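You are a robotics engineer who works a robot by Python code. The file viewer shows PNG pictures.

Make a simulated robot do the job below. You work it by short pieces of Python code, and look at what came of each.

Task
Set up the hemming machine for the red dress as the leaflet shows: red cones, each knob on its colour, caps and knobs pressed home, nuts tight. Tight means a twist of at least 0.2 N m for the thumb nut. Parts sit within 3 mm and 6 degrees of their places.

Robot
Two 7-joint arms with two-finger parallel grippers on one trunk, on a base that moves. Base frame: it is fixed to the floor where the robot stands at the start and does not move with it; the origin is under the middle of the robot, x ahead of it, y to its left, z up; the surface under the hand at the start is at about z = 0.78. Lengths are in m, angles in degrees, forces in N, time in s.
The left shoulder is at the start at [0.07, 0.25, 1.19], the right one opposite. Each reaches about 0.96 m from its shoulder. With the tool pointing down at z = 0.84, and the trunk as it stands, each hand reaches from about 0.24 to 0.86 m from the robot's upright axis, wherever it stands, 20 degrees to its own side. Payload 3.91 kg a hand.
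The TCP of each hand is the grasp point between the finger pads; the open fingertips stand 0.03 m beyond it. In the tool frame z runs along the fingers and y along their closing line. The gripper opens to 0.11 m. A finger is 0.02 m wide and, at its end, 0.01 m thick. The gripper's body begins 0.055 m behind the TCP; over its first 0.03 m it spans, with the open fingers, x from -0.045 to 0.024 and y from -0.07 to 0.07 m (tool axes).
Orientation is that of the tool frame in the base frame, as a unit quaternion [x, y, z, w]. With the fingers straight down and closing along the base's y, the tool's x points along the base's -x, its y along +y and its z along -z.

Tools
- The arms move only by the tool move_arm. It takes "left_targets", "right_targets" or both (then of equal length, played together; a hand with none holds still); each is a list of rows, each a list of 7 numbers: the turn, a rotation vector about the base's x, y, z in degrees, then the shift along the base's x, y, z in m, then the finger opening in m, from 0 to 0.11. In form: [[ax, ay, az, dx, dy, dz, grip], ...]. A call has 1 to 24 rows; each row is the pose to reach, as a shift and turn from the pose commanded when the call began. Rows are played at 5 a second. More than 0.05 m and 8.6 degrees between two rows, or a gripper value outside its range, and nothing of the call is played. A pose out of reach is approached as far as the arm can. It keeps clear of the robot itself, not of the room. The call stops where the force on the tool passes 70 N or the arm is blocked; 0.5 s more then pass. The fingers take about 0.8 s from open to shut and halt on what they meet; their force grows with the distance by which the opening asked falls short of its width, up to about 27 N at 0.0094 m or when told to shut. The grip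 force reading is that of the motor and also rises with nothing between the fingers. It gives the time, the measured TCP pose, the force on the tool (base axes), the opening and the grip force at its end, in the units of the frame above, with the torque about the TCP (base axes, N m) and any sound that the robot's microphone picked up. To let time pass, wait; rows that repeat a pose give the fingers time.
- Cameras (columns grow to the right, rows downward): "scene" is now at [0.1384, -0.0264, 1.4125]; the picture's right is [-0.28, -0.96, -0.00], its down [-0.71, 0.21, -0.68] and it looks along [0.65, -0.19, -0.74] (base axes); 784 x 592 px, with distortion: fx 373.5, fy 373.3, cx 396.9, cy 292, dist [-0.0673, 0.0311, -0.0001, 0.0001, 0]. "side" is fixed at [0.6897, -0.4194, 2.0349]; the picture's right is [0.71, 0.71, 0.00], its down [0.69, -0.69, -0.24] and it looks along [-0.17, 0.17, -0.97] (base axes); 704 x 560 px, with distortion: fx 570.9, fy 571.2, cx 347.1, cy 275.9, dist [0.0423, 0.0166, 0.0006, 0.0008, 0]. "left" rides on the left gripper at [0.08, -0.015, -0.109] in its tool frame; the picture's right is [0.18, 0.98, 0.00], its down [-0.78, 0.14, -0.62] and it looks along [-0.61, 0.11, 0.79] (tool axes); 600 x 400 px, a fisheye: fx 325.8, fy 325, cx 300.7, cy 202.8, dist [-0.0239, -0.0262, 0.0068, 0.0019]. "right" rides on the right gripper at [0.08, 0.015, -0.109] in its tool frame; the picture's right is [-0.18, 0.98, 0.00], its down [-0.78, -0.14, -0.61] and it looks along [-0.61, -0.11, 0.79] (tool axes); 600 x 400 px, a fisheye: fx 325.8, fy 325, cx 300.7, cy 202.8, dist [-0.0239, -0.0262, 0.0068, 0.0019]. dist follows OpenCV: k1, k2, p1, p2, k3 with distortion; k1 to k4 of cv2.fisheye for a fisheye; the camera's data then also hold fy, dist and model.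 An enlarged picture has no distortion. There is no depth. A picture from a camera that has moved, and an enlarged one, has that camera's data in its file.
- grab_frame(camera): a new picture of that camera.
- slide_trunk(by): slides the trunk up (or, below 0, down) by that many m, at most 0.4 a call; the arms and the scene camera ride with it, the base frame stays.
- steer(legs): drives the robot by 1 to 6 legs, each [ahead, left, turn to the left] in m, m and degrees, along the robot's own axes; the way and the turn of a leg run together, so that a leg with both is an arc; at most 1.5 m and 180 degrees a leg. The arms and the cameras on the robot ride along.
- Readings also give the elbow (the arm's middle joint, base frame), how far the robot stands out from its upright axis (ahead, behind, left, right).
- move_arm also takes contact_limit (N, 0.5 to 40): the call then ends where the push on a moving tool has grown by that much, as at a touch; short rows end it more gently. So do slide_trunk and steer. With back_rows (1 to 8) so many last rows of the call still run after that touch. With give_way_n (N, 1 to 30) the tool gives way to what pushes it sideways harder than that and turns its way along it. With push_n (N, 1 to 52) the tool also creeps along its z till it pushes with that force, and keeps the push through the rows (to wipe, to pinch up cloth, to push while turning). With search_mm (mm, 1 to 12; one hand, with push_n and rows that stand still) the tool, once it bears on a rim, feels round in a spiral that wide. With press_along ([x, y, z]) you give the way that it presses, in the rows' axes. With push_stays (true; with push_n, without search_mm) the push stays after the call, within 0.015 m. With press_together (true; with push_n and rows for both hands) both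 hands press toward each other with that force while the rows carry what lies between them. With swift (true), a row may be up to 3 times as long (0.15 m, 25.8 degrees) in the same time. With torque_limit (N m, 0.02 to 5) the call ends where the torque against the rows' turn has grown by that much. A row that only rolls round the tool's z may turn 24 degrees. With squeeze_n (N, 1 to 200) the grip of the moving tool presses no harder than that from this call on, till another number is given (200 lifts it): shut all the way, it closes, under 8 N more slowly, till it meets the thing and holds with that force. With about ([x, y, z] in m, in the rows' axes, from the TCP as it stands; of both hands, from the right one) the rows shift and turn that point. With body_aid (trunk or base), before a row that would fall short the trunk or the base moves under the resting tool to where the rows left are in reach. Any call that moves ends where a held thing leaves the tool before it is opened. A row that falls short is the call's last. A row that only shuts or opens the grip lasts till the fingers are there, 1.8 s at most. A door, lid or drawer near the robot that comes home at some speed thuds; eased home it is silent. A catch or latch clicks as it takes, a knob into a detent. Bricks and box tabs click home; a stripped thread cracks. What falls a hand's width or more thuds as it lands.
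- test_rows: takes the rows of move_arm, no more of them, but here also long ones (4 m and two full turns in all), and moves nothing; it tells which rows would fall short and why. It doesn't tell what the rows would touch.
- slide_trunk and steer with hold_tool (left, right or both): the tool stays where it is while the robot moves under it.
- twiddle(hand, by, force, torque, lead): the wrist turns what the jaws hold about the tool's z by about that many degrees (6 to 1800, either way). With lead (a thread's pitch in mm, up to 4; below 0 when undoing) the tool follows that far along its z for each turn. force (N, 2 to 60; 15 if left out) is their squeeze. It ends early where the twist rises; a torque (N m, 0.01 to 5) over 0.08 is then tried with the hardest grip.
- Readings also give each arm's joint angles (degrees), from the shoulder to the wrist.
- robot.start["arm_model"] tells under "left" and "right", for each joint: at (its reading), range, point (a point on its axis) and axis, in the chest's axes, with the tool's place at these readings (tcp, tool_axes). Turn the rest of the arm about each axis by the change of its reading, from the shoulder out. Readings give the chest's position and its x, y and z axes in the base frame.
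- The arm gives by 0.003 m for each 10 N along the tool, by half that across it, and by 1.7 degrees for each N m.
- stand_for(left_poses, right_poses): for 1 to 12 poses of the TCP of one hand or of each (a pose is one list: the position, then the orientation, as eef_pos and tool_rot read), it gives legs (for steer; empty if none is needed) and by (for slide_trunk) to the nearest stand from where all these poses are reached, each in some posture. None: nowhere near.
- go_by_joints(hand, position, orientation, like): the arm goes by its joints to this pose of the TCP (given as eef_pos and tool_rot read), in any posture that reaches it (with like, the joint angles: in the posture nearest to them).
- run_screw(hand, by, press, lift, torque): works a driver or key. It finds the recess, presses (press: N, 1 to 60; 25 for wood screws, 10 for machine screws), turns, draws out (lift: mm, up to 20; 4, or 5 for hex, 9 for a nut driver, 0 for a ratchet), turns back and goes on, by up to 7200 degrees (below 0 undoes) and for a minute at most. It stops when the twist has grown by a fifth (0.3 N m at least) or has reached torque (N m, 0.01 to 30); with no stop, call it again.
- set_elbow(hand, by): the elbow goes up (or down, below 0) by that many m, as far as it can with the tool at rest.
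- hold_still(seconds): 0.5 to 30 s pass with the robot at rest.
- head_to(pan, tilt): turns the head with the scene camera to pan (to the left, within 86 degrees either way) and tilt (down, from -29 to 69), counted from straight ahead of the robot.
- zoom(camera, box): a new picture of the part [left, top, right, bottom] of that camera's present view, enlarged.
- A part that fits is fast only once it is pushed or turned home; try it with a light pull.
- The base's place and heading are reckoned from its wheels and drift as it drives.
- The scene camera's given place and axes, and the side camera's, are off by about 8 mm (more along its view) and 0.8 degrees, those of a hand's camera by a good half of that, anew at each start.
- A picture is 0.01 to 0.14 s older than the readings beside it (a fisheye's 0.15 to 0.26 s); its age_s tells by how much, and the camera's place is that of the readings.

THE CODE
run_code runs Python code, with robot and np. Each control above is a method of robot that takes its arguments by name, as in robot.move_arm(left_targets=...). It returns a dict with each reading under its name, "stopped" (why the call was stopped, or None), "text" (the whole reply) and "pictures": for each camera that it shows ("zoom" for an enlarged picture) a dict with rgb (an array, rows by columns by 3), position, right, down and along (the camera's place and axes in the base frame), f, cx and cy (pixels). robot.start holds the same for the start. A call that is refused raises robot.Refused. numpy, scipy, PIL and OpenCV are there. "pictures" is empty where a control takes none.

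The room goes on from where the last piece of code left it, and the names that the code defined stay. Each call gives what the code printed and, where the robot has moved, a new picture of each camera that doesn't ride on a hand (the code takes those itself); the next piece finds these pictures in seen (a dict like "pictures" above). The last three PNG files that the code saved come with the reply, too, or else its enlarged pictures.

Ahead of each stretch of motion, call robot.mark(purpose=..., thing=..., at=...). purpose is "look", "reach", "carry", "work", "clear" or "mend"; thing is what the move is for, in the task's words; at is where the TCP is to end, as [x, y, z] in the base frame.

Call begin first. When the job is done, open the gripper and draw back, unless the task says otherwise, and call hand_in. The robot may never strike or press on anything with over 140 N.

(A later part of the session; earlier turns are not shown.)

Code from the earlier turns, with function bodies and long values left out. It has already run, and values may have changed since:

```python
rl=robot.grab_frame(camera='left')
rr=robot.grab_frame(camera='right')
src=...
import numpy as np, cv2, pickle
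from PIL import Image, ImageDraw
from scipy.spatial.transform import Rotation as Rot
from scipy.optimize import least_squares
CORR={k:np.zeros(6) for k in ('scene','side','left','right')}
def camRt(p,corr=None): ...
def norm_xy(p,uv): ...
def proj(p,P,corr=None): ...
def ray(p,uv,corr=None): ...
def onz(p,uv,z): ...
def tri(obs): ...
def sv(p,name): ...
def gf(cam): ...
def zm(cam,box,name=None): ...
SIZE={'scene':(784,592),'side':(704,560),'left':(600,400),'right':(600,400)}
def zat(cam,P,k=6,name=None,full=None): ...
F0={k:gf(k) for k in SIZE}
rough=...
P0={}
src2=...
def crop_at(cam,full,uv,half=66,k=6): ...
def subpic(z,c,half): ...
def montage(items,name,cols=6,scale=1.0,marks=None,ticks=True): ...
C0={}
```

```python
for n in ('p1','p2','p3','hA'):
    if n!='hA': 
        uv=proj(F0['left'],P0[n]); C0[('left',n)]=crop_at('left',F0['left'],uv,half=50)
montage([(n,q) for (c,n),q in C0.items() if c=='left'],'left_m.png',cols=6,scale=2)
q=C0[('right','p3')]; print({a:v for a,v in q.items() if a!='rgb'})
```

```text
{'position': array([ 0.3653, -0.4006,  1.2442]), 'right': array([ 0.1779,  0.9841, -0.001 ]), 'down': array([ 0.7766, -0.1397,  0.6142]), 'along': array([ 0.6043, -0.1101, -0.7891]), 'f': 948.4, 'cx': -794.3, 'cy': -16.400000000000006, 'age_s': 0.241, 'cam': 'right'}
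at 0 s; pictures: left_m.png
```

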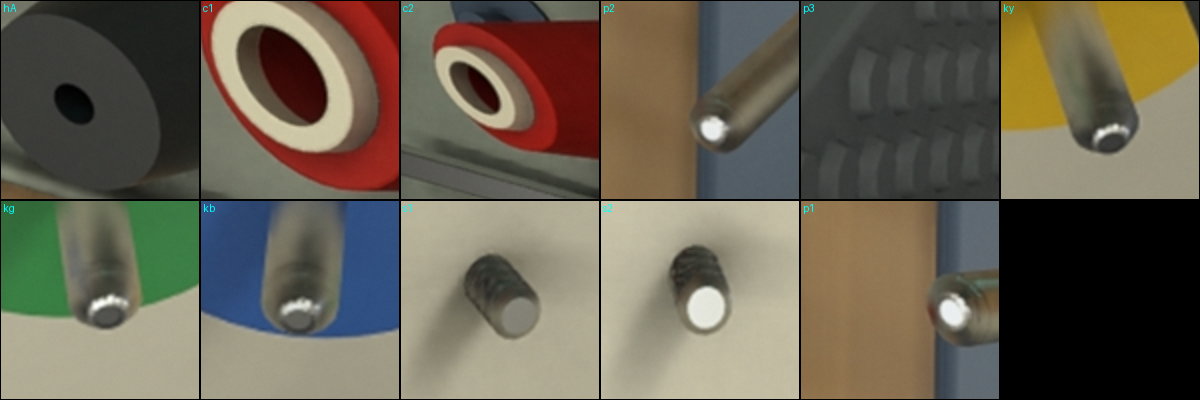

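```python
pk={'scene':{'hA':(129.5,105.5),'hB':(343.5,112.5),'hC':(518,111),'c1':(707,103),'c2':(896,96.5),'c3':(1096,93),
 'p1':(84,287),'p2':(290,276),'p3':(481,269),'ky':(667,284),'kg':(864,289),'kb':(1066,282),'s1':(94,499),'s2':(301,487),
 'd1':(493,499),'d2':(703,495),'d3':(899,488),'n1':(1101,501),'n2':(105,700),'cap1':(300,701),'cap2':(502,676),'cap3':(720,676),
 'Ky':(898,701),'Kg':(1108,695),'Kb':(98,893),'g1':(286,892),'g2':(479,912)},
'side':{'hA':(104,101),'hC':(220,84),'c1':(495,95),'c2':(698,106),'c3':(904,90),'p1':(1095,124),'p2':(95,319),'p3':(285,315),
 'ky':(482,277),'kg':(729,278),'kb':(928,293),'s1':(1065,294),'s2':(109,493),'d1':(299,503),'d2':(487,498),'d3':(701,498),'n1':(892,500),'n2':(1090,501),
 'cap1':(94,702),'cap2':(299,712),'cap3':(499,699),'Ky':(694,699),'Kg':(898,703),'Kb':(1097,706),'g1':(73,882),'g2':(271,907)},
'right':{'hB':(81,121),'hC':(296,134),'c1':(521,101),'c2':(719,98),'c3':(913,112),'p1':(1108,109),'p2':(170,364),'p3':(323,314),
 'd1':(511,312),'d2':(688,312),'d3':(903,315),'n1':(1104,296),'n2':(99,511),'cap1':(321,505),'cap2':(505,525),'cap3':(686,516),
 'g1':(307,713),'g2':(491,699)},
'left':{'hA':(74,104),'c1':(282,76),'c2':(475,88),'p2':(712,128),'ky':(1112,142),'kg':(107,317),'kb':(300,319),'s1':(517,315),'s2':(705,307),'p1':(952,312)}}
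OBS=[]
def strip(q): return {k:v for k,v in q.items() if k!='rgb'}
for cam,d in pk.items():
    for n,(x,y) in d.items():
        uv=((np.array([x%200,y%200])+0.5)/2-0.5)
        OBS.append((n,strip(C0[(cam,n)]),uv,3.0 if n[0]=='K' else 1.0))
cams=['scene','side','left','right']
PRI={'scene':(0.8,0.008),'side':(0.8,0.008),'left':(0.45,0.0045),'right':(0.45,0.0045)}
def BA(OBS,P0,extra=None,verbose=True):
    names=sorted({o[0] for o in OBS}); idx={n:i for i,n in enumerate(names)}
    x0=np.concatenate([np.concatenate([CORR[c] for c in cams])]+[P0[n] for n in names])
    def res(x):
        cc={c:x[6*i:6*i+6] for i,c in enumerate(cams)}; P=x[24:].reshape(-1,3); r=[]
        for n,q,uv,s in OBS: r.extend((proj(q,P[idx[n]],cc[q['cam']])-uv)/s)
        for c in cams:
            r.extend(cc[c][:3]/np.radians(PRI[c][0])*1.5); r.extend(cc[c][3:]/PRI[c][1]*1.5)
        if extra: r.extend(extra({n:P[idx[n]] for n in names}))
        return np.array(r)
    s=least_squares(res,x0,x_scale=0.01,loss='soft_l1',f_scale=2)
    for i,c in enumerate(cams): CORR[c]=s.x[6*i:6*i+6]
    P={n:s.x[24+3*i:27+3*i] for n,i in idx.items()}
    cov=np.linalg.inv(s.jac.T@s.jac); sd=np.sqrt(np.diag(cov))
    if verbose:
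        for i,c in enumerate(cams): print(c,np.degrees(CORR[c][:3]),CORR[c][3:]*1000,'sd',np.degrees(sd[6*i:6*i+3]),sd[6*i+3:6*i+6]*1000)
        r=s.fun[:2*len(OBS)].reshape(-1,2)
        for n in names: print(n,P[n],(sd[24+3*idx[n]:27+3*idx[n]]*1000).round(1),[ (o[1]['cam'][:2],round(float(np.linalg.norm(r[i])),1)) for i,o in enumerate(OBS) if o[0]==n])
    return P
def lev(P):
    r=[]
    for g in (['hA','hB','hC'],['c1','c2','c3'],['p1','p2','p3'],['ky','kg','kb'],['s1','s2'],['d1','d2','d3'],['n1','n2'],['cap1','cap2','cap3'],['Ky','Kg','Kb'],['g1','g2']):
        m=np.mean([P[n][2] for n in g]); r+= [(P[n][2]-m)/0.0003 for n in g]
    return r
P1=BA(OBS,P0,lev)
```

```text
scene [-0.517  -0.3472 -0.3647] [2.4844 1.5694 2.0542] sd [0.1096 0.1399 0.1402] [2.3078 2.4055 2.4673]
side [-0.0752  0.0257  0.6899] [ 2.6083 -0.4108  1.9382] sd [0.1213 0.1199 0.1818] [2.8043 2.8465 4.3048]
left [-0.4621 -0.2812 -0.2776] [1.0951 0.0833 2.1836] sd [0.1662 0.1436 0.1548] [2.257  2.018  2.3205]
right [-0.4783  0.0151  0.0715] [-1.5761  0.9501 -3.4228] sd [0.1315 0.134  0.1514] [2.2849 2.0886 2.2455]
Kb [ 0.6088 -0.513   0.809 ] [2.8 2.9 3.9] [('sc', 0.1), ('si', 0.1)]
Kg [ 0.5604 -0.4807  0.809 ] [2.7 2.7 3.9] [('sc', 0.3), ('si', 0.2)]
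Ky [ 0.5546 -0.7593  0.809 ] [3.1 3.8 3.9] [('sc', 0.4), ('si', 0.2)]
c1 [ 0.5753 -0.2082  0.8954] [2.4 2.1 3.3] [('sc', 0.2), ('si', 0.3), ('ri', 0.5), ('le', 0.2)]
c2 [ 0.563  -0.3335  0.8953] [2.4 2.2 3.3] [('sc', 0.2), ('si', 0.3), ('ri', 0.2), ('le', 0.3)]
c3 [ 0.517  -0.5505  0.8953] [2.5 2.8 3.3] [('sc', 0.4), ('si', 0.1), ('ri', 0.2)]
cap1 [ 0.4558 -0.2228  0.8062] [2.3 2.1 3.7] [('sc', 0.4), ('si', 0.8), ('ri', 0.2)]
cap2 [ 0.5531 -0.4085  0.8061] [2.5 2.4 3.7] [('sc', 0.3), ('si', 0.1), ('ri', 0.3)]
cap3 [ 0.4697 -0.6212  0.8062] [2.7 3.1 3.7] [('sc', 0.2), ('si', 0.7), ('ri', 0.5)]
d1 [ 0.4379 -0.169   0.7976] [2.3 2.1 3.8] [('sc', 0.3), ('si', 0.2), ('ri', 0.5)]
d2 [ 0.3678 -0.5753  0.7975] [2.6 2.9 3.8] [('sc', 0.4), ('si', 0.1), ('ri', 0.3)]
d3 [ 0.5902 -0.5769  0.7975] [2.8 3.  3.8] [('sc', 0.4), ('si', 0.4), ('ri', 0.6)]
g1 [ 0.4654 -0.3454  0.7925] [2.3 2.2 3.8] [('sc', 0.2), ('si', 0.1), ('ri', 0.2)]
g2 [ 0.4608 -0.4146  0.7925] [2.4 2.4 3.8] [('sc', 0.3), ('si', 0.3), ('ri', 0.1)]
hA [ 0.6542 -0.2093  0.8238] [2.6 2.2 3.7] [('sc', 0.2), ('si', 0.3), ('le', 0.4)]
hB [ 0.3697 -0.5012  0.8239] [2.5 2.6 3.7] [('sc', 0.4), ('ri', 0.3)]
hC [ 0.3524 -0.7255  0.8239] [2.9 3.6 3.7] [('sc', 0.0), ('si', 0.4), ('ri', 0.5)]
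kb [0.686  0.0439 1.033 ] [2.6 2.5 2.8] [('sc', 0.1), ('si', 0.0), ('le', 0.1)]
kg [0.6909 0.1032 1.033 ] [2.7 2.7 2.8] [('sc', 0.6), ('si', 0.4), ('le', 0.5)]
ky [0.6956 0.1627 1.033 ] [2.8 2.9 2.8] [('sc', 0.2), ('si', 0.2), ('le', 0.1)]
n1 [ 0.3984 -0.2293  0.8035] [2.3 2.1 3.7] [('sc', 0.3), ('si', 0.6), ('ri', 0.6)]
n2 [ 0.5079 -0.293   0.8034] [2.4 2.1 3.7] [('sc', 0.6), ('si', 0.2), ('ri', 0.6)]
p1 [ 0.5423 -0.0689  0.9408] [2.3 2.1 3.1] [('sc', 0.2), ('si', 0.3), ('ri', 0.6), ('le', 0.4)]
p2 [ 0.6261 -0.0757  0.9407] [2.4 2.2 3.1] [('sc', 0.5), ('si', 0.5), ('ri', 0.1), ('le', 0.5)]
p3 [ 0.7104 -0.0825  0.9407] [2.7 2.3 3.1] [('sc', 0.4), ('si', 0.2), ('ri', 0.6)]
s1 [0.5842 0.1465 0.872 ] [2.6 2.8 3.5] [('sc', 0.4), ('si', 0.4), ('le', 0.3)]
s2 [0.5786 0.0772 0.872 ] [2.5 2.5 3.4] [('sc', 0.1), ('si', 0.5), ('le', 0.2)]
at 0 s; pictures: none, as the robot has not moved
```

```python
Z={}
Z['sock_sc']=zat('scene',[0.78,-0.088,0.82],6,'a.png',F0['scene'])
Z['sock_si']=zat('side',[0.78,-0.088,0.82],6,'b.png',F0['side'])
Z['sock_le']=zm('left',[160,115,260,182],'c.png')
```

```text
at 0 s; pictures: a.png, b.png, c.png
```

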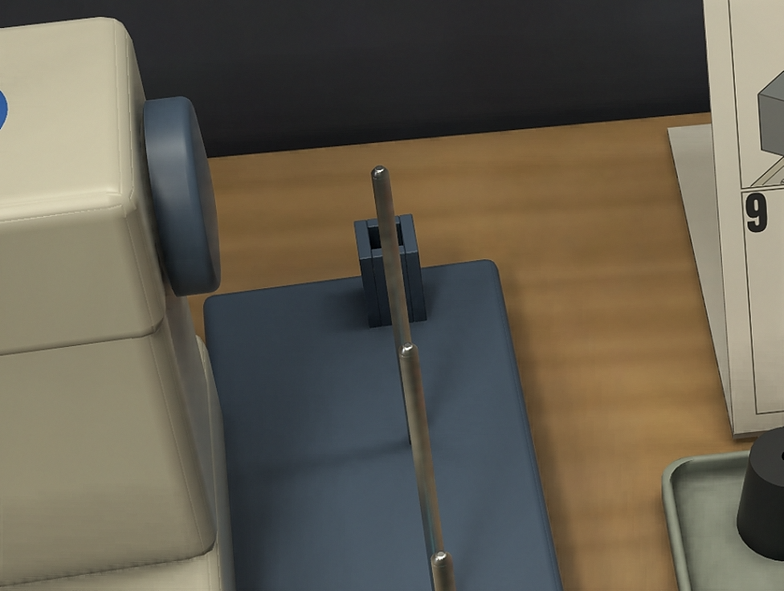

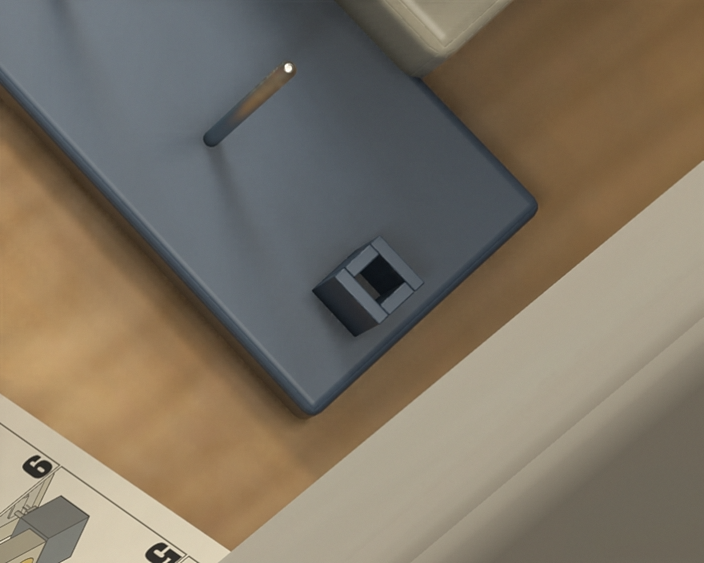

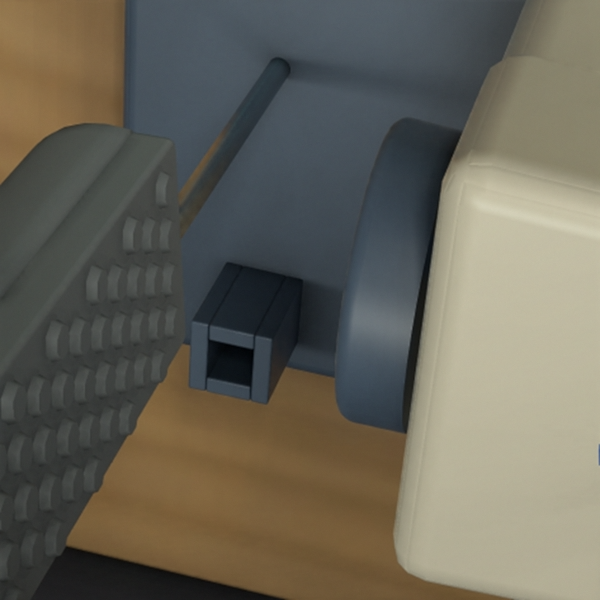

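```python
a,b,c=Z['sock_sc'],Z['sock_si'],Z['sock_le']
# outer top corners: near-right(-x,-y), near-left(-x,+y), far-left(+x,+y), far-right(+x,-y)
sc={'nr':(419,247),'nl':(358,253),'fl':(354,220),'fr':(412,214)}
si={'nr':(335,274),'nl':(380,236),'fl':(424,285),'fr':(379,323)}
le={'nr':(192,322),'nl':(272,338),'fl':(268,402),'fr':(189,387)}
S=[]
for k in sc:
    X,e=tri([(a,sc[k]),(b,si[k]),(c,le[k])]); print(k,X,e); S.append(X)
S=np.array(S); print(S.mean(0),np.linalg.norm(S-np.roll(S,1,0),axis=1))
zt=S.mean(0)[2]
print('inner',[onz(c,u,zt) for u in ((210,340),(254,348),(251,387),(207,379))])
print('sock base',tri([(b,(313,290)),(c,(226,263))]), 'pin3 base',tri([(b,(211,139)),(c,(279,67))]))
print('stand corners',tri([(a,(495,260)),(b,(312,410))]),tri([(a,(205,296)),(b,(535,205))]))
Z['m_sc']=zm('scene',[415,255,545,353],'a.png')
Z['m_si']=zm('side',[285,325,402,418],'b.png')
Z['m_ri']=zm('right',[275,110,425,190],'c.png')
```

```text
nr [ 0.7719 -0.0984  0.8491] [np.float64(0.8), np.float64(0.1), np.float64(0.8)]
nl [ 0.7742 -0.0766  0.8487] [np.float64(1.2), np.float64(0.6), np.float64(1.3)]
fl [ 0.7967 -0.0785  0.8462] [np.float64(0.7), np.float64(0.3), np.float64(0.8)]
fr [ 0.7942 -0.1002  0.8471] [np.float64(0.2), np.float64(0.1), np.float64(0.1)]
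[ 0.7842 -0.0884  0.8478] [0.0225 0.0219 0.0227 0.0218]
inner [array([ 0.7771, -0.0934,  0.8478]), array([ 0.7775, -0.0813,  0.8478]), array([ 0.7905, -0.0824,  0.8478]), array([ 0.7901, -0.0947,  0.8478])]
sock base (array([ 0.7725, -0.0983,  0.8122]), [np.float64(0.2), np.float64(0.2)]) pin3 base (array([ 0.71  , -0.0825,  0.8116]), [np.float64(0.1), np.float64(0.1)])
stand corners (array([ 0.8004, -0.131 ,  0.8108]), [np.float64(0.7), np.float64(0.7)]) (array([ 0.8098, -0.0182,  0.811 ]), [np.float64(0.7), np.float64(0.7)])
at 0 s; pictures: a.png, b.png, c.png
```

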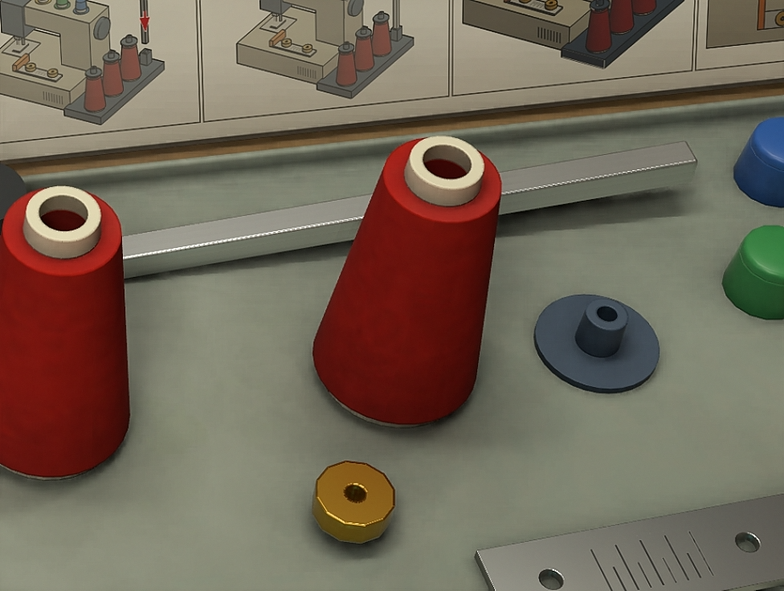

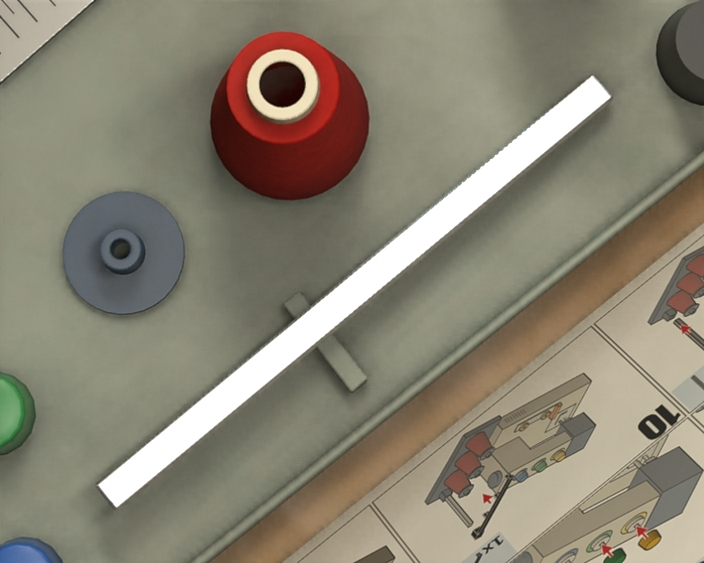

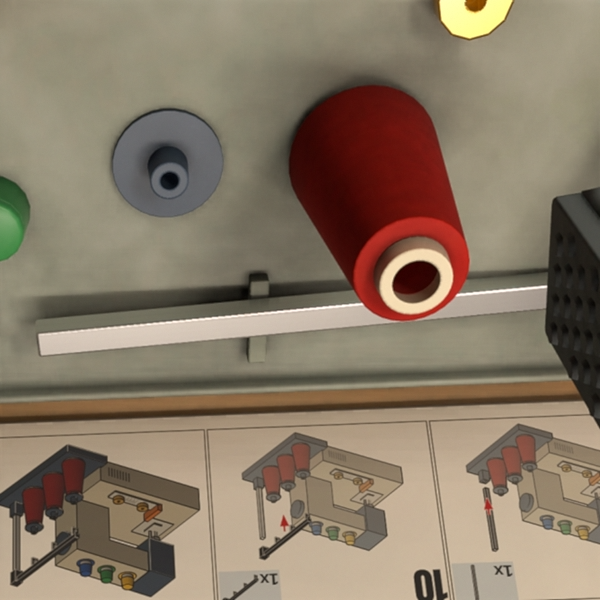

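```python
a,b,c=Z['m_sc'],Z['m_si'],Z['m_ri']
print('mast -y end near',tri([(a,(697,160)),(b,(97,487)),(c,(38,335))]))
print('mast -y end far',tri([(a,(685,142)),(b,(115,508)),(c,(41,356))]))
Z['m_le']=zm('left',[10,20,150,100],'a.png')
def circ(q,C,r,n=60):
    t=np.linspace(0,2*np.pi,n); return proj(q,np.array(C)+r*np.c_[np.cos(t),np.sin(t),0*t])
def over(q,curves,name=None,scale=1):
    im=Image.fromarray(np.asarray(q['rgb']).astype(np.uint8)); 
    if scale!=1: im=im.resize((int(im.width*scale),int(im.height*scale)),Image.BICUBIC)
    d=ImageDraw.Draw(im)
    for cv in curves:
        cv=(np.asarray(cv).reshape(-1,2)+0.5)*scale-0.5
        if len(cv)==1:
            x,y=cv[0]; d.line([x-5,y,x+5,y],fill=(0,255,255)); d.line([x,y-5,x,y+5],fill=(0,255,255))
        else:
            for p in cv: d.point(tuple(p),fill=(0,255,255))
    if name: im.save(name)
    return im
def rad(q,uv,C):  # radius of a point on the level circle through C
    return np.linalg.norm(onz(q,uv,C[2])[:2]-C[:2])
def rz(q,uv,C):  # nearest point of the ray to the vertical axis through C: (r,z)
    t,d=ray(q,uv); s=((C[:2]-t[:2])@d[:2])/(d[:2]@d[:2]); X=t+s*d; return np.linalg.norm(X[:2]-C[:2]),X[2]
print('cone silhouette',[rz(a,u,P1['c2']) for u in ((313,355),(477,380),(385,175),(501,188),(405,170),(483,170))])
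print('cap',[rz(a,u,P1['cap2']) for u in ((534,338),(659,348),(576,338),(622,342),(587,312),(627,318))])
print('nut',[rz(a,u,P1['n2']) for u in ((317,490),(395,497),(313,515),(389,520))])
q=zm('scene',[565,290,735,410]); Z['arm_sc']=q
print('holder',[rz(q,u,P1['hB']) for u in ((125,380),(217,410),(169,350),(247,368))])
print('disc',[rz(q,u,P1['d2']) for u in ((297,335),(366,360),(287,350),(358,372))])
q=zm('scene',[515,235,655,340]); 
print('knob',[rz(q,u,P1['Kg']) for u in ((111,368),(186,380),(127,345),(195,352))])
Z['arm_si']=zm('side',[125,335,255,440],'b.png')
Z['arm_ri']=zm('right',[80,20,270,110],'c.png')
```

```text
mast -y end near (array([ 0.6062, -0.4715,  0.8133]), [np.float64(0.5), np.float64(0.2), np.float64(0.5)])
mast -y end far (array([ 0.6159, -0.4721,  0.8134]), [np.float64(0.4), np.float64(0.1), np.float64(0.5)])
cone silhouette [(np.float64(0.02759760226026081), np.float64(0.7864176252002962)), (np.float64(0.029320863593586825), np.float64(0.7966761354962175)), (np.float64(0.017677888593662355), np.float64(0.8831398343749264)), (np.float64(0.018606649940598987), np.float64(0.8901424603441149)), (np.float64(0.011881214582772671), np.float64(0.8872452316530576)), (np.float64(0.011702453410580831), np.float64(0.8956450596605144))]
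cap [(np.float64(0.020654877237758898), np.float64(0.781777025702093)), (np.float64(0.02058224601288725), np.float64(0.7988405539674536)), (np.float64(0.006904328275322559), np.float64(0.7885860034794904)), (np.float64(0.008279420886937552), np.float64(0.7947190796678517)), (np.float64(0.006380636261644464), np.float64(0.8034488443971122)), (np.float64(0.006955686881713353), np.float64(0.8073267701018935))]
nut [(np.float64(0.012239382866650918), np.float64(0.7994816364325832)), (np.float64(0.012671956003545296), np.float64(0.8074078223734962)), (np.float64(0.011573243857318413), np.float64(0.7852007282655513)), (np.float64(0.012870657898883555), np.float64(0.7942968524081466))]
holder [(np.float64(0.017904961390542127), np.float64(0.7802326115317862)), (np.float64(0.0156455236803012), np.float64(0.7985202058982156)), (np.float64(0.011789200717761744), np.float64(0.8123734993463689)), (np.float64(0.01386843733205135), np.float64(0.8302068751004577))]
disc [(np.float64(0.012649916267298646), np.float64(0.7924926535025544)), (np.float64(0.012253002732463117), np.float64(0.8040922855948334)), (np.float64(0.011705535760264884), np.float64(0.7811566457812965)), (np.float64(0.01319672127723943), np.float64(0.795493993985968))]
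knob [(np.float64(0.014319414661398728), np.float64(0.7868493448046557)), (np.float64(0.01367278834351102), np.float64(0.796181886010012)), (np.float64(0.012123506230196925), np.float64(0.8023225631358533)), (np.float64(0.012282540498109774), np.float64(0.8124071251000803))]
at 0 s; pictures: a.png, b.png, c.png
```

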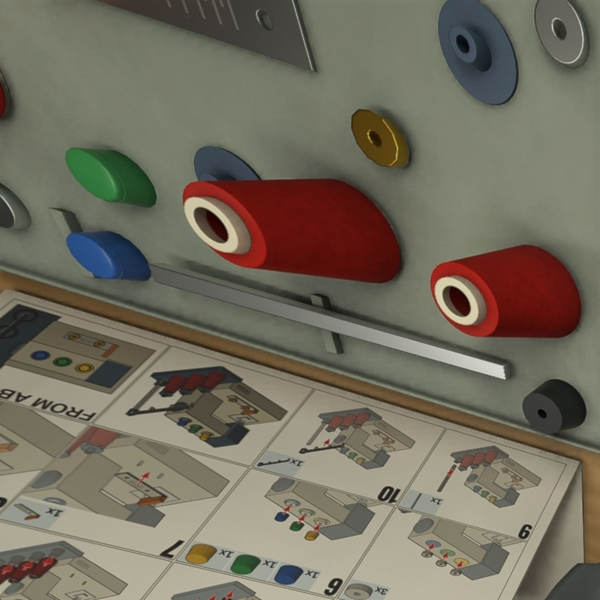

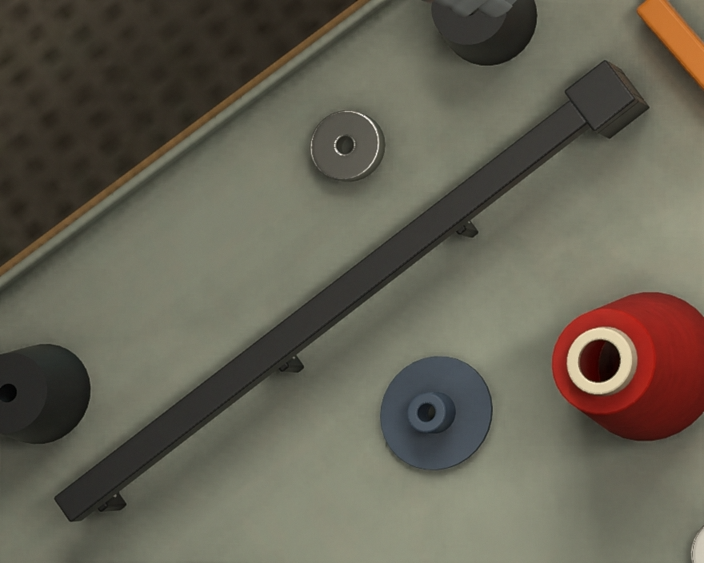

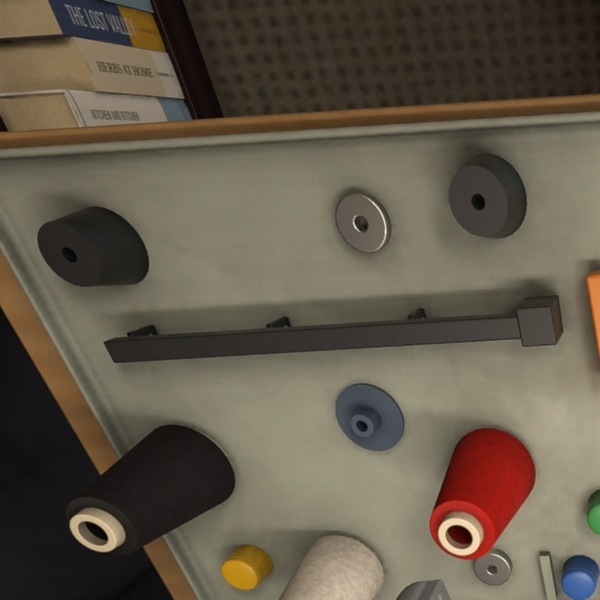

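```python
s,d,r,l=F0['scene'],F0['side'],F0['right'],F0['left']
print('leaflet bottom-left',tri([(s,(403,282)),(l,(143,91))]), onz(s,(403,282),0.786),'bottom-right',tri([(s,(573,266)),(d,(266,459)),(r,(209,182))]))
print('leaflet top rays')
bl=onz(s,(403,282),0.786); br=onz(s,(573,266),0.786); print(bl,br)
e=(br-bl)/np.linalg.norm(br-bl)
def onplane(p,uv,P,n):
    t,dd=ray(p,uv); return t+dd*((P-t)@n)/(dd@n)
print('top-left',onplane(s,(393,144),bl,e),'top-right',onplane(s,(580,134),br,e))
print('table back',[onz(s,u,0.786) for u in ((320,238),(390,231),(615,211))],'front',[onz(s,u,0.786) for u in ((126,463),(757,372))])
q=zm('scene',[130,200,400,400]); q2=zm('side',[370,130,630,370])
print('top front right',tri([(q,(507,134)),(q2,(313,244))]),'top back right',tri([(q,(500,51)),(q2,(388,322))]),'top front left',tri([(q,(136,173)),(q2,(487,90))]))
print('bed front right',tri([(q,(554,431)),(q2,(196,219))]))
print('wheel top',tri([(Z['sock_sc'],(188,98)),(Z['sock_le'],(340,410))]), 'wheel', tri([(q,(536,133)),(q2,(326,307))]))
print('yellow centre',tri([(q,(208,122)),(q2,(501,149))]),'blue',tri([(q,(413,97)),(q2,(397,241))]))
print('stud base',rz(q,(317,415),P1['s1']),rz(q,(430,397),P1['s2']))
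print('head front bottom', onplane(q,(92,306),np.array([0.655,0.2,0]),np.array([np.cos(-0.08),np.sin(-0.08),0])))
a=Z['arm_sc'];b=Z['arm_si'];c=Z['arm_ri']
for n,(u1,u2,u3) in {'sock +y-x':((75,268),(607,61),(552,307)),'sock +y+x':((59,229),(634,98),(556,345)),'sock -y+x':((102,224),(594,129),(522,347)),'sock -y-x':((121,262),(566,92),(517,309)),'end -x':((622,183),(54,497),(105,341)),'end +x':((606,166),(70,520),(113,363))}.items():
    print(n,tri([(a,u1),(b,u2),(c,u3)]))
print('mast +y end',tri([(Z['m_si'],(593,76)),(Z['m_le'],(506,366))]),tri([(Z['m_si'],(611,97)),(Z['m_le'],(504,379))]))
Z['g_sc']=zm('scene',[480,300,600,390],'a.png');Z['g_si']=zm('side',[222,285,339,378],'b.png');Z['g_ri']=zm('right',[255,10,385,95],'c.png')
```

```text
leaflet bottom-left (array([ 0.7035, -0.2022,  0.7882]), [np.float64(1.8), np.float64(1.8)]) [ 0.7069 -0.2045  0.786 ] bottom-right (array([ 0.6293, -0.5994,  0.811 ]), [np.float64(3.5), np.float64(4.4), np.float64(6.8)])
leaflet top rays
[ 0.7069 -0.2045  0.786 ] [ 0.6458 -0.6189  0.786 ]
top-left [ 0.8777 -0.2297  1.0352] top-right [ 0.8037 -0.6423  1.0425]
table back [array([ 0.918 , -0.0416,  0.786 ]), array([ 0.8955, -0.2243,  0.786 ]), array([ 0.8119, -0.8723,  0.786 ])] front [array([0.4394, 0.3456, 0.786 ]), array([ 0.2876, -0.7987,  0.786 ])]
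top front right (array([ 0.6391, -0.0054,  1.0055]), [np.float64(1.2), np.float64(1.2)]) top back right (array([ 0.7243, -0.0109,  1.0036]), [np.float64(0.1), np.float64(0.1)]) top front left (array([0.6546, 0.1951, 1.0102]), [np.float64(1.4), np.float64(1.4)])
bed front right (array([0.5373, 0.0041, 0.8434]), [np.float64(0.9), np.float64(0.9)])
wheel top (array([ 0.6995, -0.0273,  0.989 ]), [np.float64(0.1), np.float64(0.1)]) wheel (array([ 0.6808, -0.0225,  0.9678]), [np.float64(0.0), np.float64(0.0)])
yellow centre (array([0.6957, 0.1628, 1.0072]), [np.float64(0.1), np.float64(0.1)]) blue (array([0.686 , 0.0442, 1.0074]), [np.float64(0.4), np.float64(0.4)])
stud base (np.float64(0.0011126685864535086), np.float64(0.8535490429534849)) (np.float64(0.0003892382296955755), np.float64(0.8534834320721004))
head front bottom [0.6601 0.2642 0.9116]
sock +y-x (array([ 0.4237, -0.478 ,  0.8187]), [np.float64(0.5), np.float64(0.5), np.float64(0.3)])
sock +y+x (array([ 0.4423, -0.4807,  0.8219]), [np.float64(0.3), np.float64(0.3), np.float64(0.5)])
sock -y+x (array([ 0.4397, -0.5003,  0.822 ]), [np.float64(0.5), np.float64(0.5), np.float64(0.7)])
sock -y-x (array([ 0.4208, -0.4978,  0.8197]), [np.float64(0.2), np.float64(0.1), np.float64(0.3)])
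end -x (array([ 0.3943, -0.7385,  0.8221]), [np.float64(0.5), np.float64(0.3), np.float64(0.8)])
end +x (array([ 0.405 , -0.7406,  0.822 ]), [np.float64(0.5), np.float64(0.3), np.float64(0.6)])
mast +y end (array([ 0.6305, -0.2458,  0.7964]), [np.float64(0.2), np.float64(0.2)]) (array([ 0.6401, -0.2474,  0.8001]), [np.float64(0.2), np.float64(0.2)])
at 0 s; pictures: a.png, b.png, c.png
```

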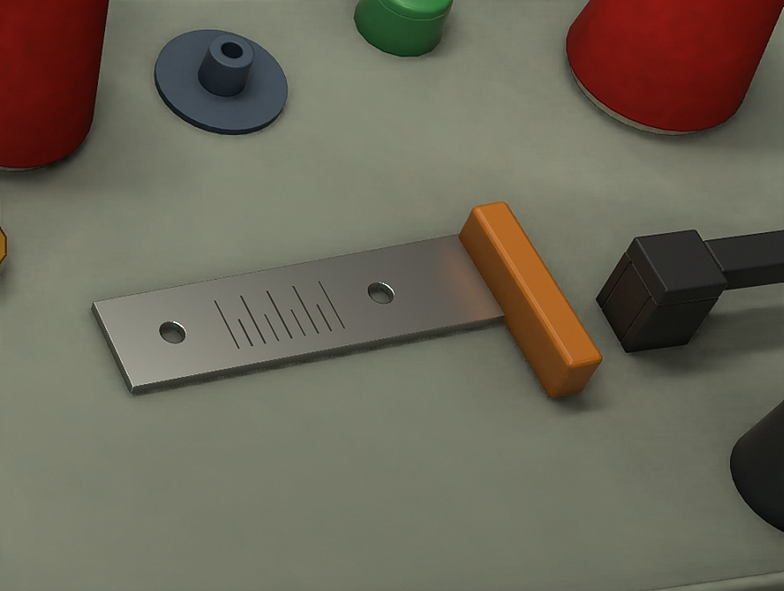

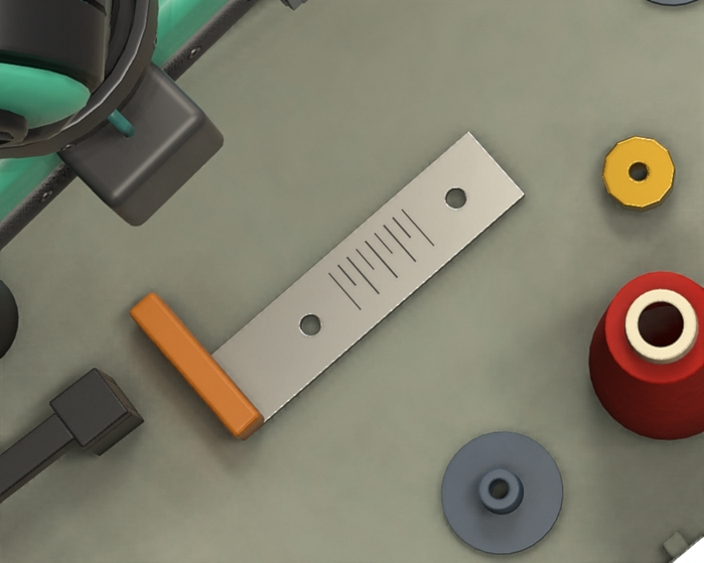

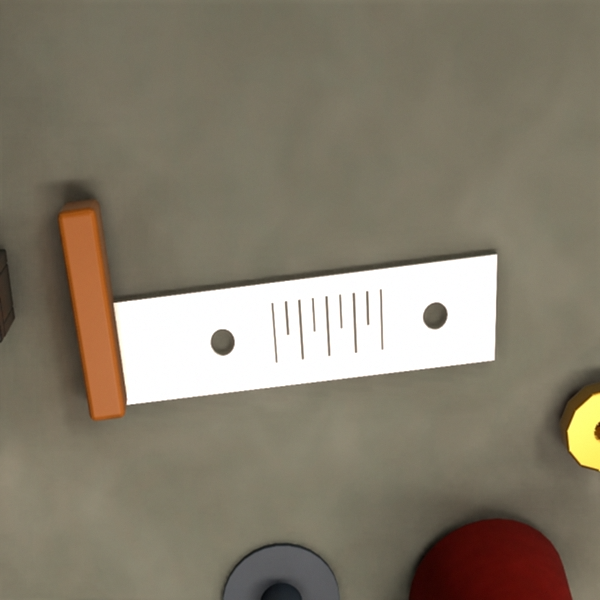

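```python
Z['gl_sc']=zm('scene',[130,50,340,220],'a.png');Z['gl_si']=zm('side',[440,70,600,205],'b.png');Z['gr_sc']=zm('scene',[550,70,784,250],'c.png')
```

```text
at 0 s; pictures: a.png, b.png, c.png
```

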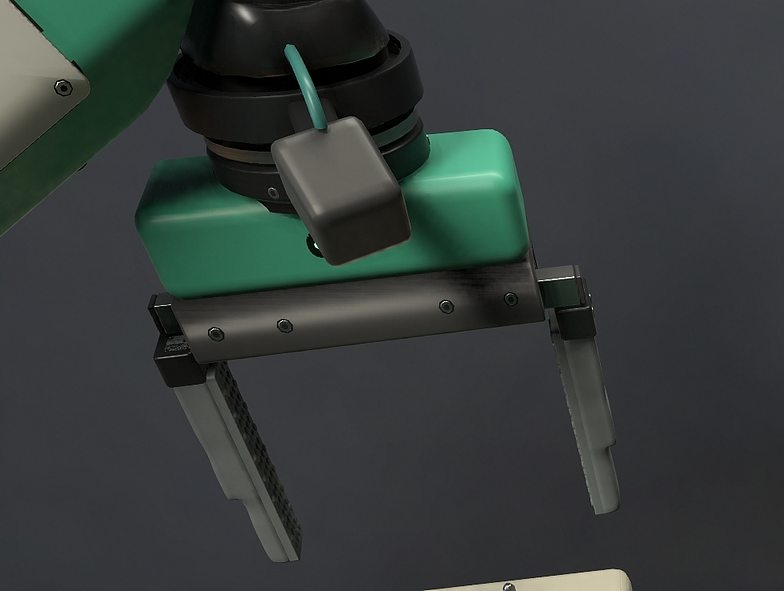

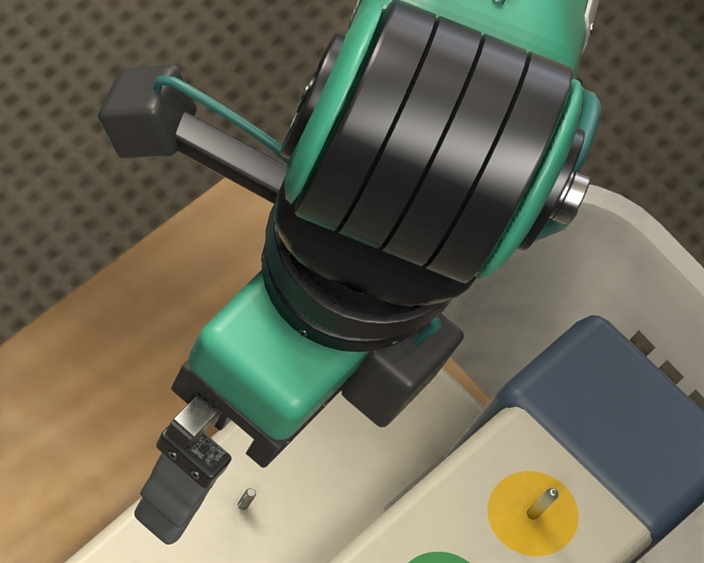

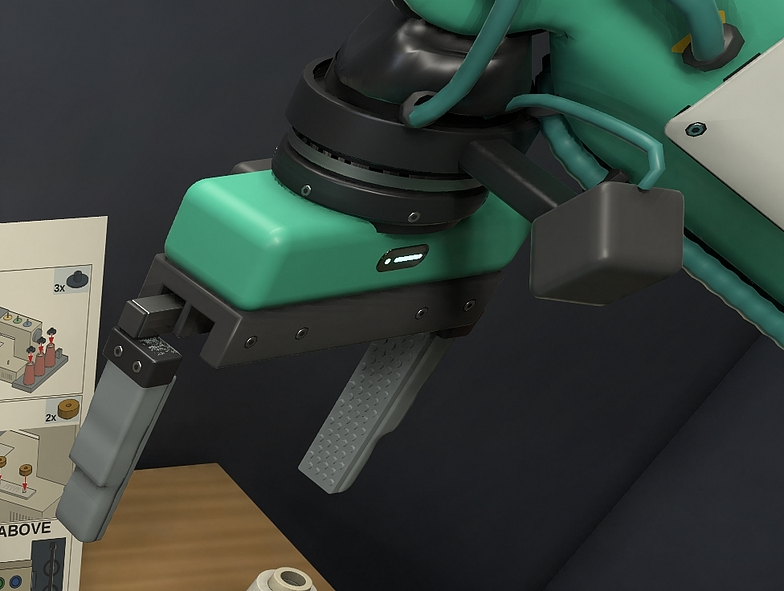

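```python
Z['gr_si']=zm('side',[150,215,300,345],'a.png')
```

```text
at 0 s; pictures: a.png
```

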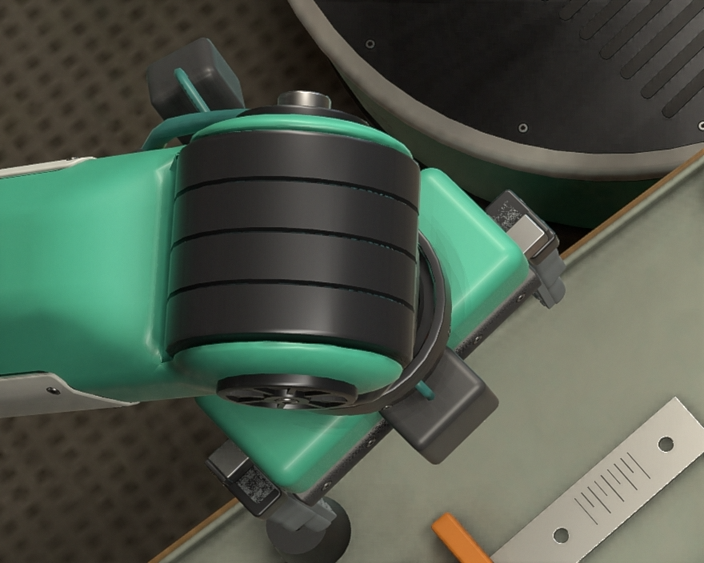

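```python
st=robot.start
def pose_of(r,h): return np.array(r[h+'_eef_pos'],float),Rot.from_quat(r[h+'_tool_rot'])
pL,RL=pose_of(st,'left'); pR,RR=pose_of(st,'right')
def intool(X,p,R): return R.inv().apply(X-p)
for u in ((200,363),(544,321),(176,298),(534,262),(137,215),(526,255),(275,562),(299,558),(597,514),(619,510)):
    X=onplane(Z['gl_sc'],u,pL+RL.apply([0.024 if u[1]<400 else 0.01,0,0]),np.array([1.,0,0])); print('L',u,intool(X,pL,RL))
for u in ((215,368),(243,316),(491,316)):
    X=onplane(Z['gr_sc'],u,pR+RR.apply([0.024,0,0]),np.array([1.,0,0])); print('R',u,intool(X,pR,RR))
for u in ((437,464),(498,403),(383,410),(447,347),(292,492),(529,268),(430,168)):
    for zz in (-0.075,-0.1):
        X=onz(Z['gr_si'],u,pR[2]-zz); print('Rbox',u,intool(X,pR,RR))
print('cam',[intool(onplane(Z['gl_sc'],u,pL+RL.apply([0.09,0,0]),np.array([1.,0,0])),pL,RL) for u in ((330,264),(410,236),(272,145),(358,118))])
for t in ([[0,0,-90,0.25,0.578,-0.06,0.04]],[[0,0,0,0.25,0.578,-0.06,0.04]],[[0,0,0,0.25,0.578,-0.11,0.04]],[[0,0,-90,0.338,0.327,0.0,0.04]],[[0,0,-90,0.11,-0.345,-0.31,0.04]],[[0,0,0,0.138,0.56,-0.25,0.04]]):
    print(t,robot.test_rows(right_targets=t)['text'])
```

```text
L (200, 363) [ 0.0241  0.0527 -0.0573]
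L (544, 321) [ 0.0241 -0.0558 -0.0572]
L (176, 298) [ 0.0242  0.051  -0.0782]
L (534, 262) [ 0.0242 -0.0572 -0.0768]
L (137, 215) [ 0.0242  0.0511 -0.103 ]
L (526, 255) [ 0.0242 -0.0553 -0.0793]
L (275, 562) [0.0099 0.0629 0.0275]
L (299, 558) [0.0099 0.0543 0.0273]
L (597, 514) [ 0.0099 -0.0574  0.0279]
L (619, 510) [ 0.0099 -0.0661  0.0276]
R (215, 368) [ 0.0239  0.0555 -0.0563]
R (243, 316) [ 0.0239  0.0544 -0.0755]
R (491, 316) [ 0.0241 -0.0605 -0.0582]
Rbox (437, 464) [-0.0452 -0.0124 -0.075 ]
Rbox (437, 464) [-0.0513 -0.0121 -0.1   ]
Rbox (498, 403) [-0.0449  0.0162 -0.075 ]
Rbox (498, 403) [-0.0509  0.0157 -0.1   ]
Rbox (383, 410) [-0.0188 -0.0124 -0.075 ]
Rbox (383, 410) [-0.0256 -0.0121 -0.1   ]
Rbox (447, 347) [-0.0185  0.0175 -0.075 ]
Rbox (447, 347) [-0.0254  0.0169 -0.1   ]
Rbox (292, 492) [-0.0173 -0.0527 -0.075 ]
Rbox (292, 492) [-0.0242 -0.0512 -0.1   ]
Rbox (529, 268) [-0.0186  0.0561 -0.075 ]
Rbox (529, 268) [-0.0255  0.0543 -0.1   ]
Rbox (430, 168) [ 0.0316  0.0569 -0.075 ]
Rbox (430, 168) [ 0.0232  0.0551 -0.1   ]
cam [array([ 0.0902, -0.0081, -0.109 ]), array([ 0.0902, -0.0301, -0.1138]), array([ 0.0903, -0.0048, -0.1385]), array([ 0.0903, -0.0265, -0.1427])]
[[0, 0, -90, 0.25, 0.578, -0.06, 0.04]] right hand would fall short: row 1 (row 1: the arm would meet the other arm; short by 0.237 m and 34.0 degrees; the last pose is in reach with the trunk moved by 0.2 m; with body_aid the robot looks for a place from which the rows are in reach)
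[[0, 0, 0, 0.25, 0.578, -0.06, 0.04]] right hand would fall short: row 1 (row 1: the arm would meet the other arm; short by 0.237 m and 0.0 degrees; the last pose is in reach with the trunk moved by 0.2 m; with body_aid the robot looks for a place from which the rows are in reach)
[[0, 0, 0, 0.25, 0.578, -0.11, 0.04]] right hand would fall short: row 1 (row 1: the arm would meet the other arm; short by 0.255 m and 0.0 degrees; the last pose is in reach with the trunk moved by 0.15 m; with body_aid the robot looks for a place from which the rows are in reach)
[[0, 0, -90, 0.338, 0.327, 0.0, 0.04]] every row is in reach
[[0, 0, -90, 0.11, -0.345, -0.31, 0.04]] every row is in reach
[[0, 0, 0, 0.138, 0.56, -0.25, 0.04]] right hand would fall short: row 1 (row 1: the arm would meet the other arm; short by 0.195 m and 0.0 degrees; another posture of the arm reaches the last pose; with body_aid the robot looks for a place from which the rows are in reach)
at 0 s; pictures: scene, side
```

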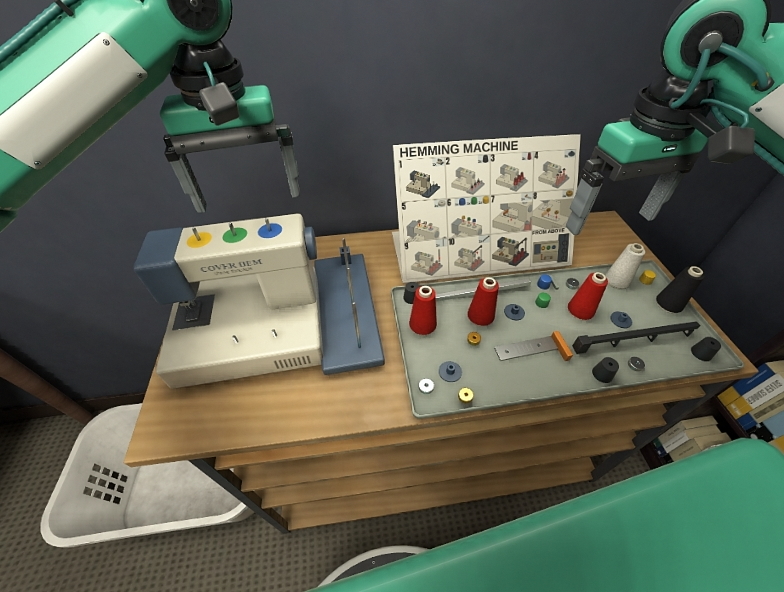

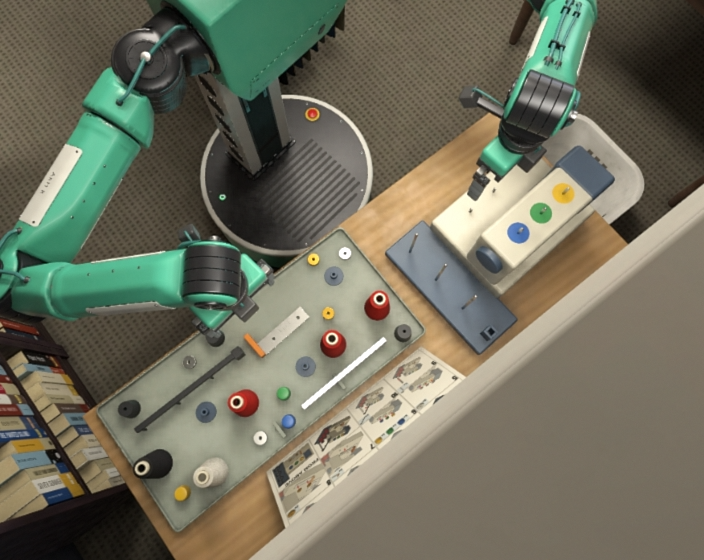

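```python
a=zm('scene',[600,200,784,480]); b=zm('side',[0,280,220,560]); 
def br_(p,name,g=0.55): sv((255*(np.asarray(p['rgb'])/255.)**g).astype(np.uint8),name)
br_(a,'a.png');br_(b,'b.png')
q=zm('right',[190,165,480,275],'c.png'); Z['leaf_ri']=q; Z['bk_sc']=a; Z['bk_si']=b
```

```text
at 0 s; pictures: a.png, b.png, c.png
```

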